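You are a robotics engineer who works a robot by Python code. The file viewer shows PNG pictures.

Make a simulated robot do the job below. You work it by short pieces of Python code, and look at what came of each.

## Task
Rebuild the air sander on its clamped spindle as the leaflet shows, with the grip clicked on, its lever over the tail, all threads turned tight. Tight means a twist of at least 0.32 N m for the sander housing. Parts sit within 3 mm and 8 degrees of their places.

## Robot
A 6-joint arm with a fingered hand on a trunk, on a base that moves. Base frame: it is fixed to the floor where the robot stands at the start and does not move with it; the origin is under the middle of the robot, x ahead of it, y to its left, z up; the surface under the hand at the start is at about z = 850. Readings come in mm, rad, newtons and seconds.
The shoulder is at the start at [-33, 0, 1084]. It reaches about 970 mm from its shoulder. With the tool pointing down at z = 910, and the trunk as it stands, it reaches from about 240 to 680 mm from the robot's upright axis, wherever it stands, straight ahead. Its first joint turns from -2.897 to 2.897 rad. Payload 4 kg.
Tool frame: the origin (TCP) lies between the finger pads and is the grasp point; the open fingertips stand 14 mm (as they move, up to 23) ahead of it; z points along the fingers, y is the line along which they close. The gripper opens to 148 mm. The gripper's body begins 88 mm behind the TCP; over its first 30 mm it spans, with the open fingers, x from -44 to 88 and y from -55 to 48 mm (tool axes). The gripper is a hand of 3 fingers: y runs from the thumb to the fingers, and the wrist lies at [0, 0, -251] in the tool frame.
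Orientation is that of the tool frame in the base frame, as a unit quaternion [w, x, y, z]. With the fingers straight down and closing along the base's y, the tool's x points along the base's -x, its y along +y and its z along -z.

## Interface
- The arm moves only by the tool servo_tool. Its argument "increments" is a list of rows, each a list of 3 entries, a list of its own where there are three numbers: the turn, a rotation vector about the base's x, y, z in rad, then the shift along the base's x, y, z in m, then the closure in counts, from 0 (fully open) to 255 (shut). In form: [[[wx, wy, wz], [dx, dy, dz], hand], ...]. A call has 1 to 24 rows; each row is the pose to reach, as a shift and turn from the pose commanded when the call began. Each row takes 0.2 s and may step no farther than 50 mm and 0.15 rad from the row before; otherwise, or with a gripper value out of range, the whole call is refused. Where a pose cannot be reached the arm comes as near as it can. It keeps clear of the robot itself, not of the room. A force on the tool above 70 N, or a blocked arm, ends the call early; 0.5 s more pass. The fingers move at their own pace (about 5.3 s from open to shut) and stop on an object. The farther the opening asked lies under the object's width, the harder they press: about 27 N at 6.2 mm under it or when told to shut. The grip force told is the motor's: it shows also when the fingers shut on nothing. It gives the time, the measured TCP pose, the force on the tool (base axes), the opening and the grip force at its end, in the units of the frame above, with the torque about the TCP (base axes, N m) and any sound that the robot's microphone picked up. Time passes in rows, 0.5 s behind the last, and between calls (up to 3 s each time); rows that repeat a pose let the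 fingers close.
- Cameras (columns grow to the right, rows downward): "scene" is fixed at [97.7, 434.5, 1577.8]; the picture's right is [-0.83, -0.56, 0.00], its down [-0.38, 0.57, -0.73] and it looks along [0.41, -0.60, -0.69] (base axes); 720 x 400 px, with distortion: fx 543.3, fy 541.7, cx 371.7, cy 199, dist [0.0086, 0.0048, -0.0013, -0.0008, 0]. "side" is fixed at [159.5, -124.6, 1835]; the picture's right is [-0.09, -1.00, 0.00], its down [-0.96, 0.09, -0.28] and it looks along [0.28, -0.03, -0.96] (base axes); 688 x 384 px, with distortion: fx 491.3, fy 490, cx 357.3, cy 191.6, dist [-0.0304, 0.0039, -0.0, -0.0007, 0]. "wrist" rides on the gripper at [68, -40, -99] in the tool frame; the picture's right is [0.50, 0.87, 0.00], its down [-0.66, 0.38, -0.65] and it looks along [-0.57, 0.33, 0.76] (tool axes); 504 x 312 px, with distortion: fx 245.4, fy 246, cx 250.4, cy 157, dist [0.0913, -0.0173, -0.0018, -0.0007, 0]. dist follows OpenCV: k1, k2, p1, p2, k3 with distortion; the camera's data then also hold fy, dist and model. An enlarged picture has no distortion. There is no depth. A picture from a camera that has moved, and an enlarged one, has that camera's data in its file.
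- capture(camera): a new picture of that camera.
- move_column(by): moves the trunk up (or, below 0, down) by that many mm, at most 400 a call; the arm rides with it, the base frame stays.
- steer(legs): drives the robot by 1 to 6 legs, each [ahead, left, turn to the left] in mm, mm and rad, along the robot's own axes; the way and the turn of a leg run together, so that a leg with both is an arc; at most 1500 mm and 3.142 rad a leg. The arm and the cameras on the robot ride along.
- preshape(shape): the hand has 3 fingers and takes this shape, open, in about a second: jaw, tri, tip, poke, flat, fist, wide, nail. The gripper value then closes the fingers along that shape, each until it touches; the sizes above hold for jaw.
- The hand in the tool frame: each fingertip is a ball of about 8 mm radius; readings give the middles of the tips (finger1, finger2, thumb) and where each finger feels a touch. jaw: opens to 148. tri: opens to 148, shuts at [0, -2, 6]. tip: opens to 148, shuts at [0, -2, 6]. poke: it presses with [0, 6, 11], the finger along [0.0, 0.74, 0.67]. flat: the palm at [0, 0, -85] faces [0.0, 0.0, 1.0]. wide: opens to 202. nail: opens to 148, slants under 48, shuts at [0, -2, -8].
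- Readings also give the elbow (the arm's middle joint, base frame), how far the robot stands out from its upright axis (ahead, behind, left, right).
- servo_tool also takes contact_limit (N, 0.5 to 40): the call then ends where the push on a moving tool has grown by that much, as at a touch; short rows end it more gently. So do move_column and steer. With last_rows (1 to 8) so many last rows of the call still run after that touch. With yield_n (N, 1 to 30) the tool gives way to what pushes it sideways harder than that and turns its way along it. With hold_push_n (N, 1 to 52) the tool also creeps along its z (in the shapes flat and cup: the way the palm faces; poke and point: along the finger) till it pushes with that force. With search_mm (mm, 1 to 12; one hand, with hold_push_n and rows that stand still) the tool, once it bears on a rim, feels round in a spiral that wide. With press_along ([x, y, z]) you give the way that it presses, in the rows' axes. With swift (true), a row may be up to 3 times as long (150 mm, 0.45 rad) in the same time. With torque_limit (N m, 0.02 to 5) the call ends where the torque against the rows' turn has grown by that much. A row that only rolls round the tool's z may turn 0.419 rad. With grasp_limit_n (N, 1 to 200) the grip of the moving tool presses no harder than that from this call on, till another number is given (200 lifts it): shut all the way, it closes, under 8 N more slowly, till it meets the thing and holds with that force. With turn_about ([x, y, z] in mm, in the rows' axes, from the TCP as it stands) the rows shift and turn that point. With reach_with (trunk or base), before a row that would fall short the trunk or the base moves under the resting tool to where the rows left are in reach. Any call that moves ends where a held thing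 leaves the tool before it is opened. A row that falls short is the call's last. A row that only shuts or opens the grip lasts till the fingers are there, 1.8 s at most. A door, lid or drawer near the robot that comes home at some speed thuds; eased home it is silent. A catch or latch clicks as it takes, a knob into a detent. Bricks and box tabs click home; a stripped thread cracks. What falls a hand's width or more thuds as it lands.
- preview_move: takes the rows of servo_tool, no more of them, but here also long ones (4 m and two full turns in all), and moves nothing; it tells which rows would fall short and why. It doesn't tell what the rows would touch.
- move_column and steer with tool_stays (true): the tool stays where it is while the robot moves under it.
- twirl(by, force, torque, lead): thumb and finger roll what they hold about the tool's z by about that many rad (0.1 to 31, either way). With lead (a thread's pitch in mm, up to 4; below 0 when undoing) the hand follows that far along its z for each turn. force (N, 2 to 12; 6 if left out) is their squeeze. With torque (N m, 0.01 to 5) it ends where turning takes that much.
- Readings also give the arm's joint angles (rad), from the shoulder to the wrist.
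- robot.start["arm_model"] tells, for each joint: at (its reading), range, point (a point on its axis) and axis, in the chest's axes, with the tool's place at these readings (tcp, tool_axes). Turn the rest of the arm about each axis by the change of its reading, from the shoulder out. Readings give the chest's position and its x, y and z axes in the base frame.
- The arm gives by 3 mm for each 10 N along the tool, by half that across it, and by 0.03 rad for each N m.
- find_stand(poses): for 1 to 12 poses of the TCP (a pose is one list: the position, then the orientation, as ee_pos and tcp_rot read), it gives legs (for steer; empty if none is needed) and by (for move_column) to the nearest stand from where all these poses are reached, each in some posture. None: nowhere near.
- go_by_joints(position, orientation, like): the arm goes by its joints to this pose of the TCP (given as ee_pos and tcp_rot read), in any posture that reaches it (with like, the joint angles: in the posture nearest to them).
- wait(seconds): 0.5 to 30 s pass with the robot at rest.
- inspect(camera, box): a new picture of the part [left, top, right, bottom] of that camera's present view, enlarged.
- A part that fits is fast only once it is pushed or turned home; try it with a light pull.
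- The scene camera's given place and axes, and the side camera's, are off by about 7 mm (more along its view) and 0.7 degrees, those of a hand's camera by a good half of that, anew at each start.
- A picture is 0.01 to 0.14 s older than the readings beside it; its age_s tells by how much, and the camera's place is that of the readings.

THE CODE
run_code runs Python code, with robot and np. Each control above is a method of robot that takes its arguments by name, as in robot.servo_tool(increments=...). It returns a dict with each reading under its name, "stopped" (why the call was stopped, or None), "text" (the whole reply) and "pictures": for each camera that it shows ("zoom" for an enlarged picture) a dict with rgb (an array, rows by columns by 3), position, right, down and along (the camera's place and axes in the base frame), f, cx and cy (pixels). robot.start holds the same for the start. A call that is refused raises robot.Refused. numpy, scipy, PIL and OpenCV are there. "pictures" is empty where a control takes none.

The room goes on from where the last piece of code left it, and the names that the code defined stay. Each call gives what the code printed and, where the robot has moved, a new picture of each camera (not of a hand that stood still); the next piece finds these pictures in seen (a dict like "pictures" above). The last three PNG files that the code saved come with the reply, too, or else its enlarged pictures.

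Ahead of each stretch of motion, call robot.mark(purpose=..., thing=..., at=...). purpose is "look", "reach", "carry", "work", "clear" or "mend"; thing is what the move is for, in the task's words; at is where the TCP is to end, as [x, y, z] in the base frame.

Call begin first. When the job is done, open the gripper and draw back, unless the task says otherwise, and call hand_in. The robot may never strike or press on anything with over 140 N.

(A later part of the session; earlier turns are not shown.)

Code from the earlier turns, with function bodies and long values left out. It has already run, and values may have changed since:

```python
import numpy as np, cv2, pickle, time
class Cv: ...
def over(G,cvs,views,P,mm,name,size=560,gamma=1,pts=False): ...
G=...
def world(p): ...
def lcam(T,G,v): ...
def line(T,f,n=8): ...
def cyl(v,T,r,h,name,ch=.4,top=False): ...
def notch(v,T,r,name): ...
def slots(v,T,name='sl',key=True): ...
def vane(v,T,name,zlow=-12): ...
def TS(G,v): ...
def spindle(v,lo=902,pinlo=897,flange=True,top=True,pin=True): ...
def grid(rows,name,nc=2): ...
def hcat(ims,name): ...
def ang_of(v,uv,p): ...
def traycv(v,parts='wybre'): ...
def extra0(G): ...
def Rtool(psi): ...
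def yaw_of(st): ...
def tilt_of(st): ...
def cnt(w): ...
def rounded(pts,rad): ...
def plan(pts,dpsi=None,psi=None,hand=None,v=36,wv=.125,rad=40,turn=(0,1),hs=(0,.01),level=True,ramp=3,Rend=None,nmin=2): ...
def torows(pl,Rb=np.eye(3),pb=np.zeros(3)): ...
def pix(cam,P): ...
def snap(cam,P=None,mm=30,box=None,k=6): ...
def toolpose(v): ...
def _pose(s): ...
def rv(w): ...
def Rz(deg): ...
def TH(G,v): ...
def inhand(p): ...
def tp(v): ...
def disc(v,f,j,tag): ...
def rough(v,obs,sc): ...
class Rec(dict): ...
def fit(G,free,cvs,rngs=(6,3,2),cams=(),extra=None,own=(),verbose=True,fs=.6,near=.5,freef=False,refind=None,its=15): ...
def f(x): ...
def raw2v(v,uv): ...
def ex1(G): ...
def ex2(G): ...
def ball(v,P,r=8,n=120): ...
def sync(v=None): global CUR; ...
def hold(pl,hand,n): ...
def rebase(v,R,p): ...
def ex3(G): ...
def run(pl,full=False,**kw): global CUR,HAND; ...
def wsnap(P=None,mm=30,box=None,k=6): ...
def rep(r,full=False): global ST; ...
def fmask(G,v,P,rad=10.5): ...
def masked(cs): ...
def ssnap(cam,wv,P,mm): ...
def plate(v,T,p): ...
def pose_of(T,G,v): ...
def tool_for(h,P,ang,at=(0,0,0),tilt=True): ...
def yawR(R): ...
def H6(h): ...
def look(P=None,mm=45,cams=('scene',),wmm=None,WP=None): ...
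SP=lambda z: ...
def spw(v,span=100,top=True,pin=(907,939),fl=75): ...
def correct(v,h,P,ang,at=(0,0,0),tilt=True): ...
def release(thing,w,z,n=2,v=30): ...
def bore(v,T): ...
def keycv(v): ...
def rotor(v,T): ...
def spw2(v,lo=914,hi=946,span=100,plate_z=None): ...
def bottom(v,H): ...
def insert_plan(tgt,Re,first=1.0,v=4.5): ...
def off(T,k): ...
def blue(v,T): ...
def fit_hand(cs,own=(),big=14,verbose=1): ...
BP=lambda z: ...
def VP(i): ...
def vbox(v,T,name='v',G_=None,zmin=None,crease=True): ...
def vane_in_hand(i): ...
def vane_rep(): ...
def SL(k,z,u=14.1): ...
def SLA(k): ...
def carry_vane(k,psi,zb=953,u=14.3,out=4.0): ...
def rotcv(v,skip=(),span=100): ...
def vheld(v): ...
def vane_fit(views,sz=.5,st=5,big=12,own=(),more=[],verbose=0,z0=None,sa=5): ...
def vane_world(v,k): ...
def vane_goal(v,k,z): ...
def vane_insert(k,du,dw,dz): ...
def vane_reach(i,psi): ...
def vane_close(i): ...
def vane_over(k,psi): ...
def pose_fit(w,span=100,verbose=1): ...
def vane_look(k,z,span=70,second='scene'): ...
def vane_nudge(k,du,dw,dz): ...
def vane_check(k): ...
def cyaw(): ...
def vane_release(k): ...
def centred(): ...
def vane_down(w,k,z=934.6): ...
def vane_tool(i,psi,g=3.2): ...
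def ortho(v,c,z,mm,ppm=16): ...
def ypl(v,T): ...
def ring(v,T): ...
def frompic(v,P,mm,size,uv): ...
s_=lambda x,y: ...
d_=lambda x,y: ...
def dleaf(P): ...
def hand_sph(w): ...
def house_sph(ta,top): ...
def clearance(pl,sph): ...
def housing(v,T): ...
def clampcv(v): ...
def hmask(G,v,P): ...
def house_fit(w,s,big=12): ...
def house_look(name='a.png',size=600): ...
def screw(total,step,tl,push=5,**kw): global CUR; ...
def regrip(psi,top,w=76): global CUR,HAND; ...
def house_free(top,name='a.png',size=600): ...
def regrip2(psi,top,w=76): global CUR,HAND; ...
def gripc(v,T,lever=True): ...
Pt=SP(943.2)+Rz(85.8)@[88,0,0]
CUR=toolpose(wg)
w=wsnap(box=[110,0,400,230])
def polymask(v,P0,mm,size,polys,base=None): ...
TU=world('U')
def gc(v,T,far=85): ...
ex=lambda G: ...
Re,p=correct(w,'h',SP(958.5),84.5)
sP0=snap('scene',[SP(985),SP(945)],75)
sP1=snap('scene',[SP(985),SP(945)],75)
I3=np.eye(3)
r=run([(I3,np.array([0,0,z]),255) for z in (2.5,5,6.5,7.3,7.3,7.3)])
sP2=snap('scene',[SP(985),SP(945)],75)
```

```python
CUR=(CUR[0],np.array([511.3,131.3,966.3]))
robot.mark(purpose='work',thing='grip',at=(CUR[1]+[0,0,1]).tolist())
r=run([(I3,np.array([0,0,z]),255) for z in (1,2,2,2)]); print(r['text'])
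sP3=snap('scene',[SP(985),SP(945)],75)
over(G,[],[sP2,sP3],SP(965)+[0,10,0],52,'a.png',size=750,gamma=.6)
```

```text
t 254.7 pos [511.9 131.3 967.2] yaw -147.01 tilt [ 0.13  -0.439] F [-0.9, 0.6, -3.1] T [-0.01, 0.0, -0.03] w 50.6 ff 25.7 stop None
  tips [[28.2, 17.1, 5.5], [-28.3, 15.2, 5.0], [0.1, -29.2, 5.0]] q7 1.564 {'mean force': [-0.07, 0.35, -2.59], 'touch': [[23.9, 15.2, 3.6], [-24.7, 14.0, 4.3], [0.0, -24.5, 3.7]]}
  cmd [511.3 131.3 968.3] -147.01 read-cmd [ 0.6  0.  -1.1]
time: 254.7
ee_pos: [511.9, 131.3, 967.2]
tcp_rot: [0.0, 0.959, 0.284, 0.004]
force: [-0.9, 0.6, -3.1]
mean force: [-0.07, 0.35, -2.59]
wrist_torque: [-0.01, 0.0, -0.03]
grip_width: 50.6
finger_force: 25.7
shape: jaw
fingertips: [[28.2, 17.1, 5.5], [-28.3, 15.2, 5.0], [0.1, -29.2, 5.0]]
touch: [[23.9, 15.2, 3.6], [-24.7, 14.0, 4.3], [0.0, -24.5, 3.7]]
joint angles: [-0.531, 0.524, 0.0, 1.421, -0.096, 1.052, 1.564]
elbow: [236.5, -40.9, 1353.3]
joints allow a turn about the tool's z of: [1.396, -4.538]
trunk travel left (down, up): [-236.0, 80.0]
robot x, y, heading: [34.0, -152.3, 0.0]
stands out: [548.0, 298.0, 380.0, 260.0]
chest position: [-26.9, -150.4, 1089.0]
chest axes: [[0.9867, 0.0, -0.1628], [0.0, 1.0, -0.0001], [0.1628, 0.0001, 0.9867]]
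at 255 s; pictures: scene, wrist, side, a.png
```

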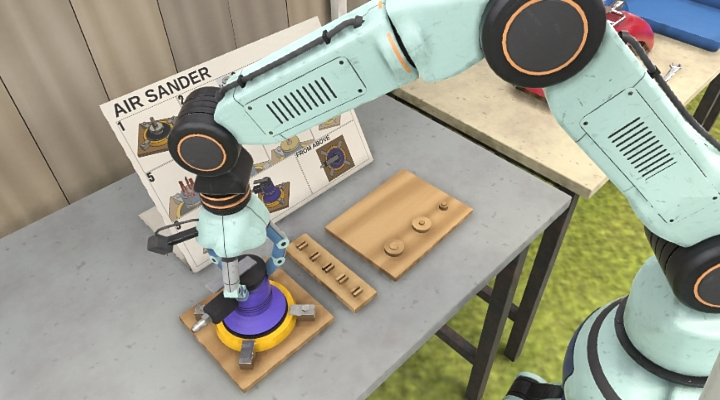

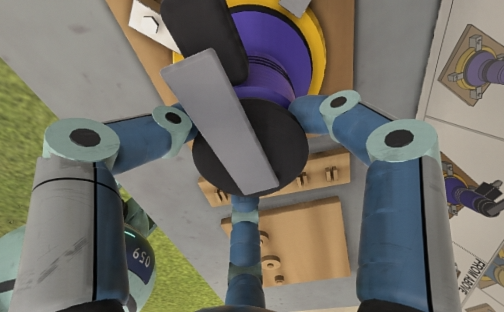

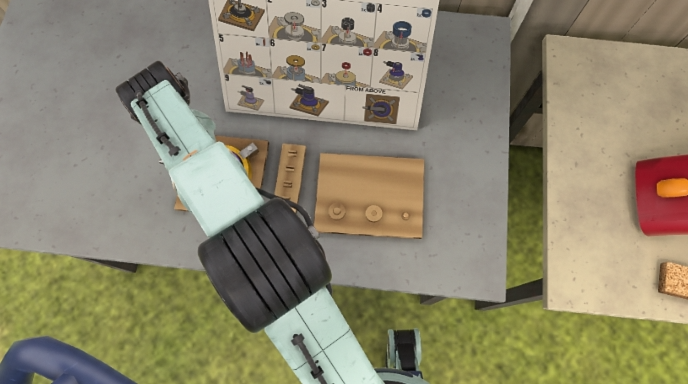

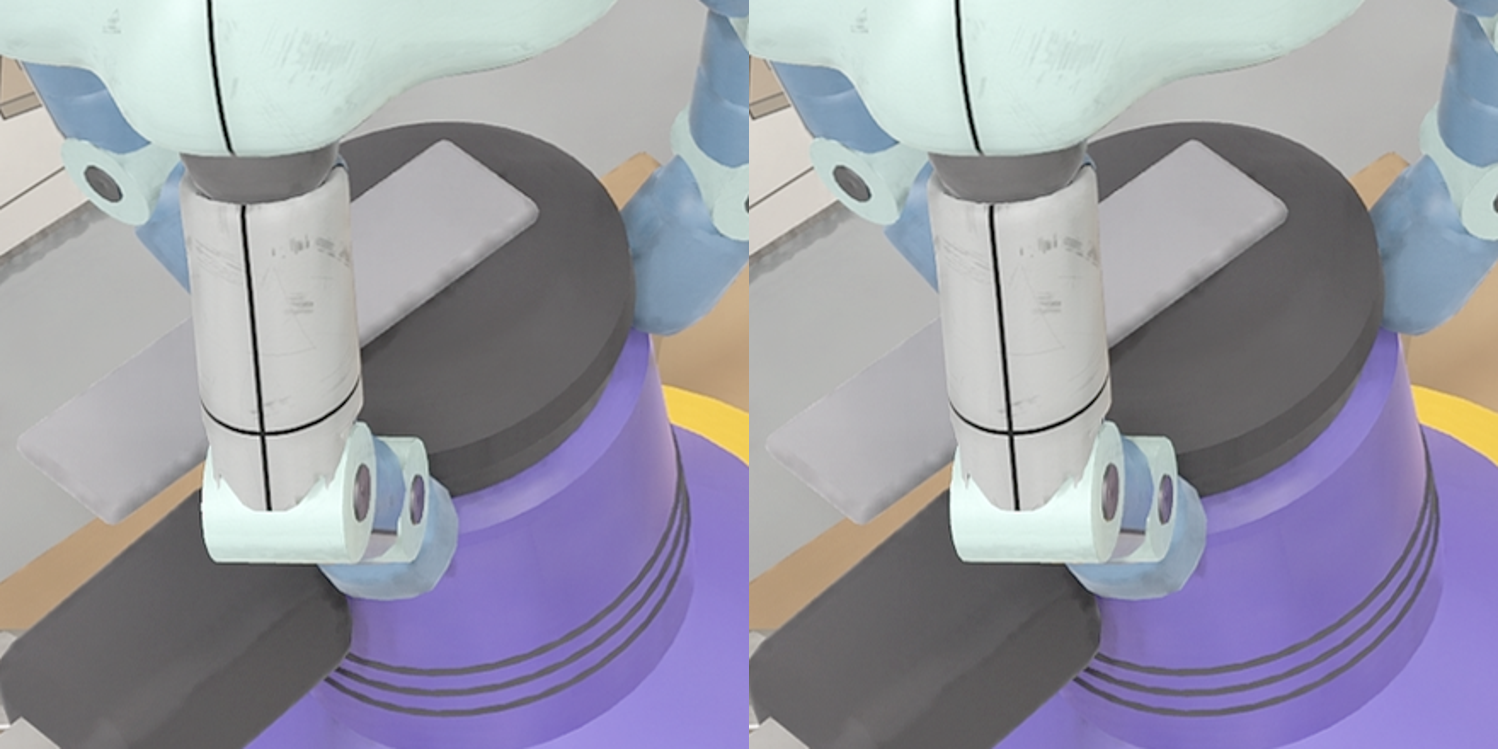

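```python
p0=CUR[1]; tgt=np.array([440,-50,1080.])
pl=hold([],cnt(90),2)+plan([[p0[0],p0[1],1062],tgt],dpsi=-15,hand=cnt(90),v=34,rad=28,turn=(.35,1),hs=(-1,0))
print(len(pl),clearance(pl,hand_sph(90)).min())
robot.mark(purpose='clear',thing='grip',at=tgt.tolist())
r=run(pl)
fs_=snap('scene',SP(930),125); fd_=snap('side',SP(930),125)
G.update(Fx=SP(0)[0],Fy=SP(0)[1],Fz=960,Fa=85,Ftx=0,Fty=0); TF=world('F')
cf=gripc(fs_,TF)+[c for c in gripc(fd_,TF) if c.name not in('bot',)]
for c in cf: c.w={'end':.2,'lev':.4}.get(c.name,1)
fit(G,['Fx','Fy','Fz','Fa'],cf,rngs=(8,5,3),fs=1,verbose=2)
ch=[c for v in (fs_,fd_) for c in housing(v,TU) if c.name in('skirt',)]+[c for c in housing(fs_,TU) if c.name=='topN']
fit(G,['Ux','Uy','Uz'],ch,rngs=(5,3),fs=1,verbose=2); print(SP(0))
over(G,[],[fs_,fd_],SP(930)+[0,10,0],105,'a.png',size=800,gamma=.8)
hcat([ortho(v,Pt,943.2,25,12) for v in (fs_,fd_)],'b.png')
```

```text
14 127.0
t 258.7 pos [ 438.1  -51.7 1079.5] yaw -161.81 tilt [0.077 0.245] F [-0.5, -0.3, 0.6] T [0.01, 0.01, 0.01] w 89.0 ff 0.0 stop None
  tips [[45.1, 26.5, 6.0], [-46.1, 26.9, 5.4], [0.3, -53.3, 6.2]] q7 1.518 {}
  cmd [ 440.  -50. 1080.] -162.01 read-cmd [-1.9 -1.7 -0.5]
Fx=512.14(0.08) Fy=128.85(0.06) Fz=960.12(0.12) Fa=85.03(0.22)
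bot/sc:40:0.0/0.2 far/sc:40:0.2/0.2 edge/sc:29:0.3/0.3 lev/sc:30:1.8/1.8 lev/sc:28:1.5/1.5 end/sc:8:-0.6/0.6 end/sc:1:-1.4/1.4 far/si:24:0.3/0.3 edge/si:34:0.1/0.2 lev/si:30:0.2/0.4 lev/si:30:-0.0/0.4 end/si:8:-0.6/0.6
Ux=512.07(0.07) Uy=128.79(0.05) Uz=956.25(0.11)
skirt/sc:55:-0.2/0.3 skirt/si:60:-0.3/0.3 topN/sc:38:0.2/0.4
[512.14  128.808   0.   ]
at 259 s; pictures: scene, wrist, side, a.png, b.png
```

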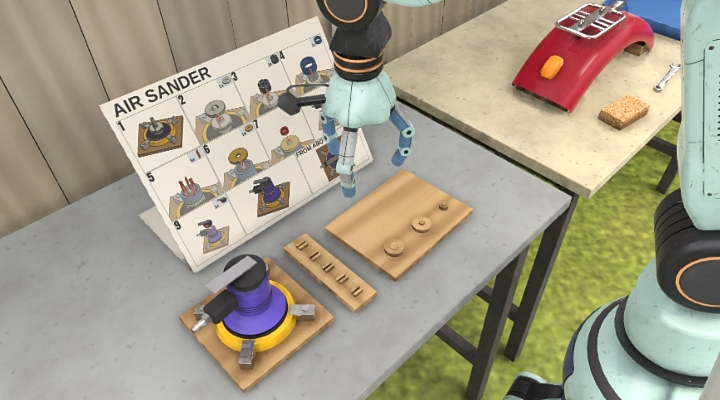

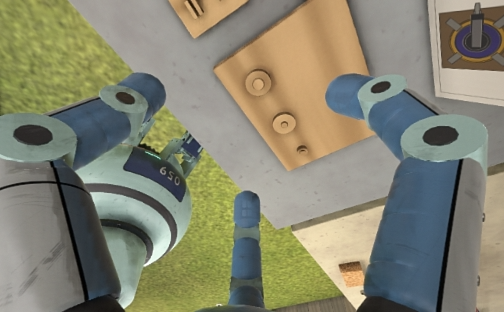

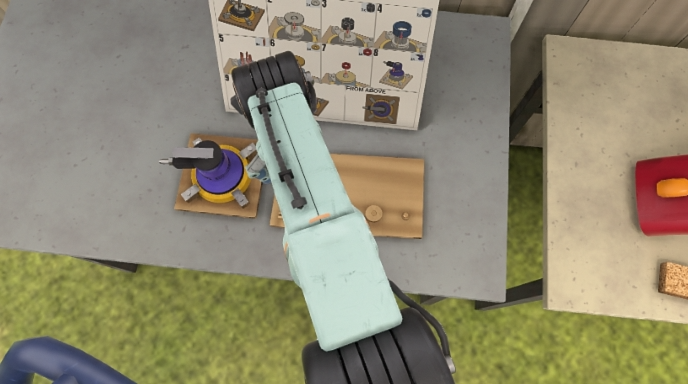

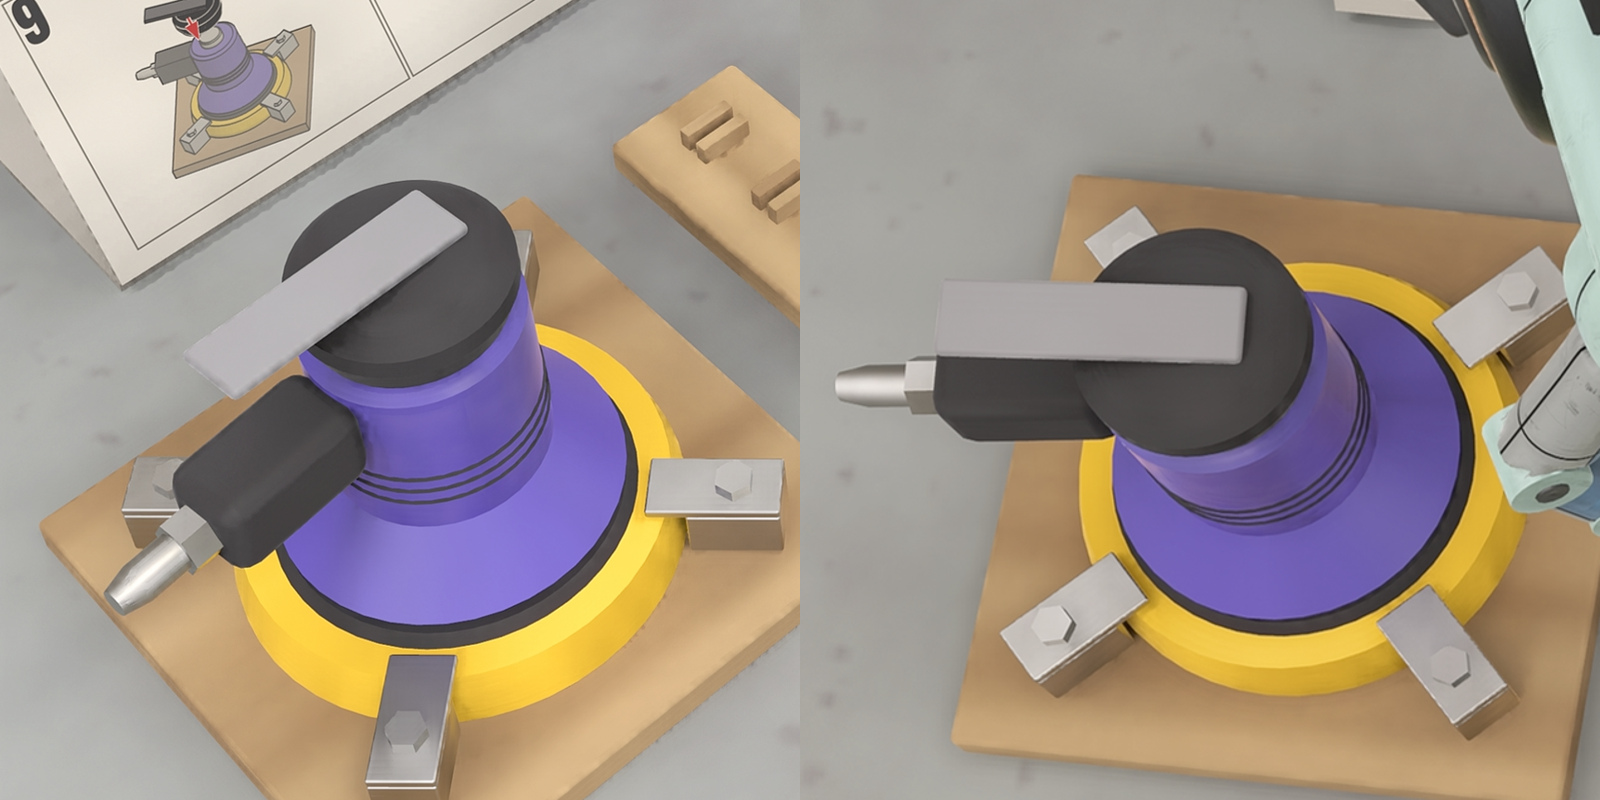

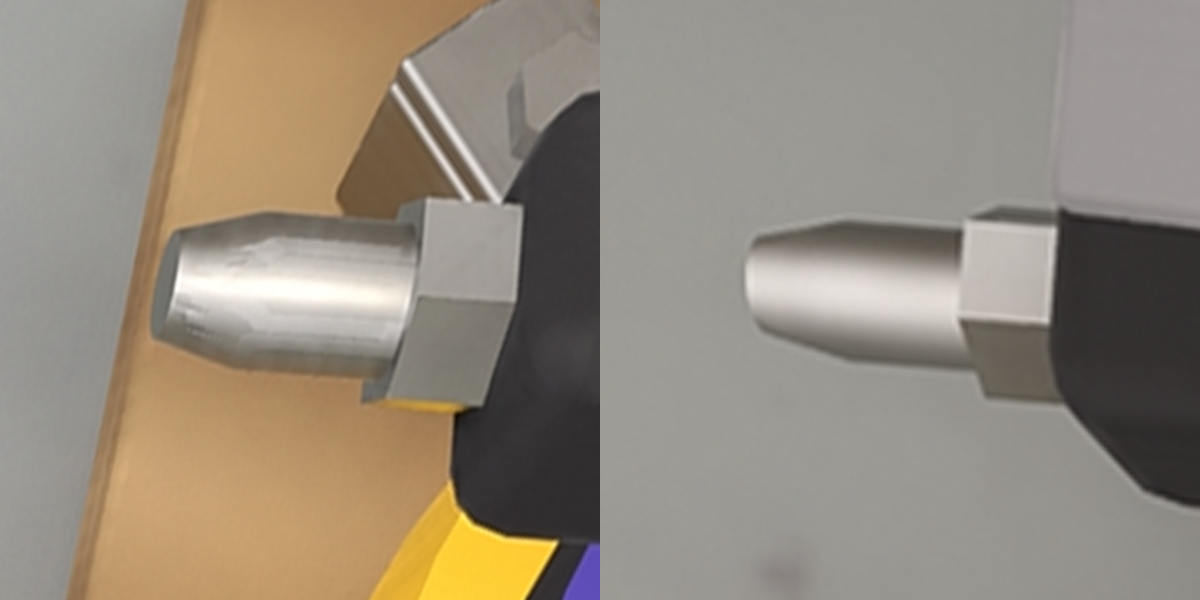

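Request:
hand_in()

```text
Handed in.
```

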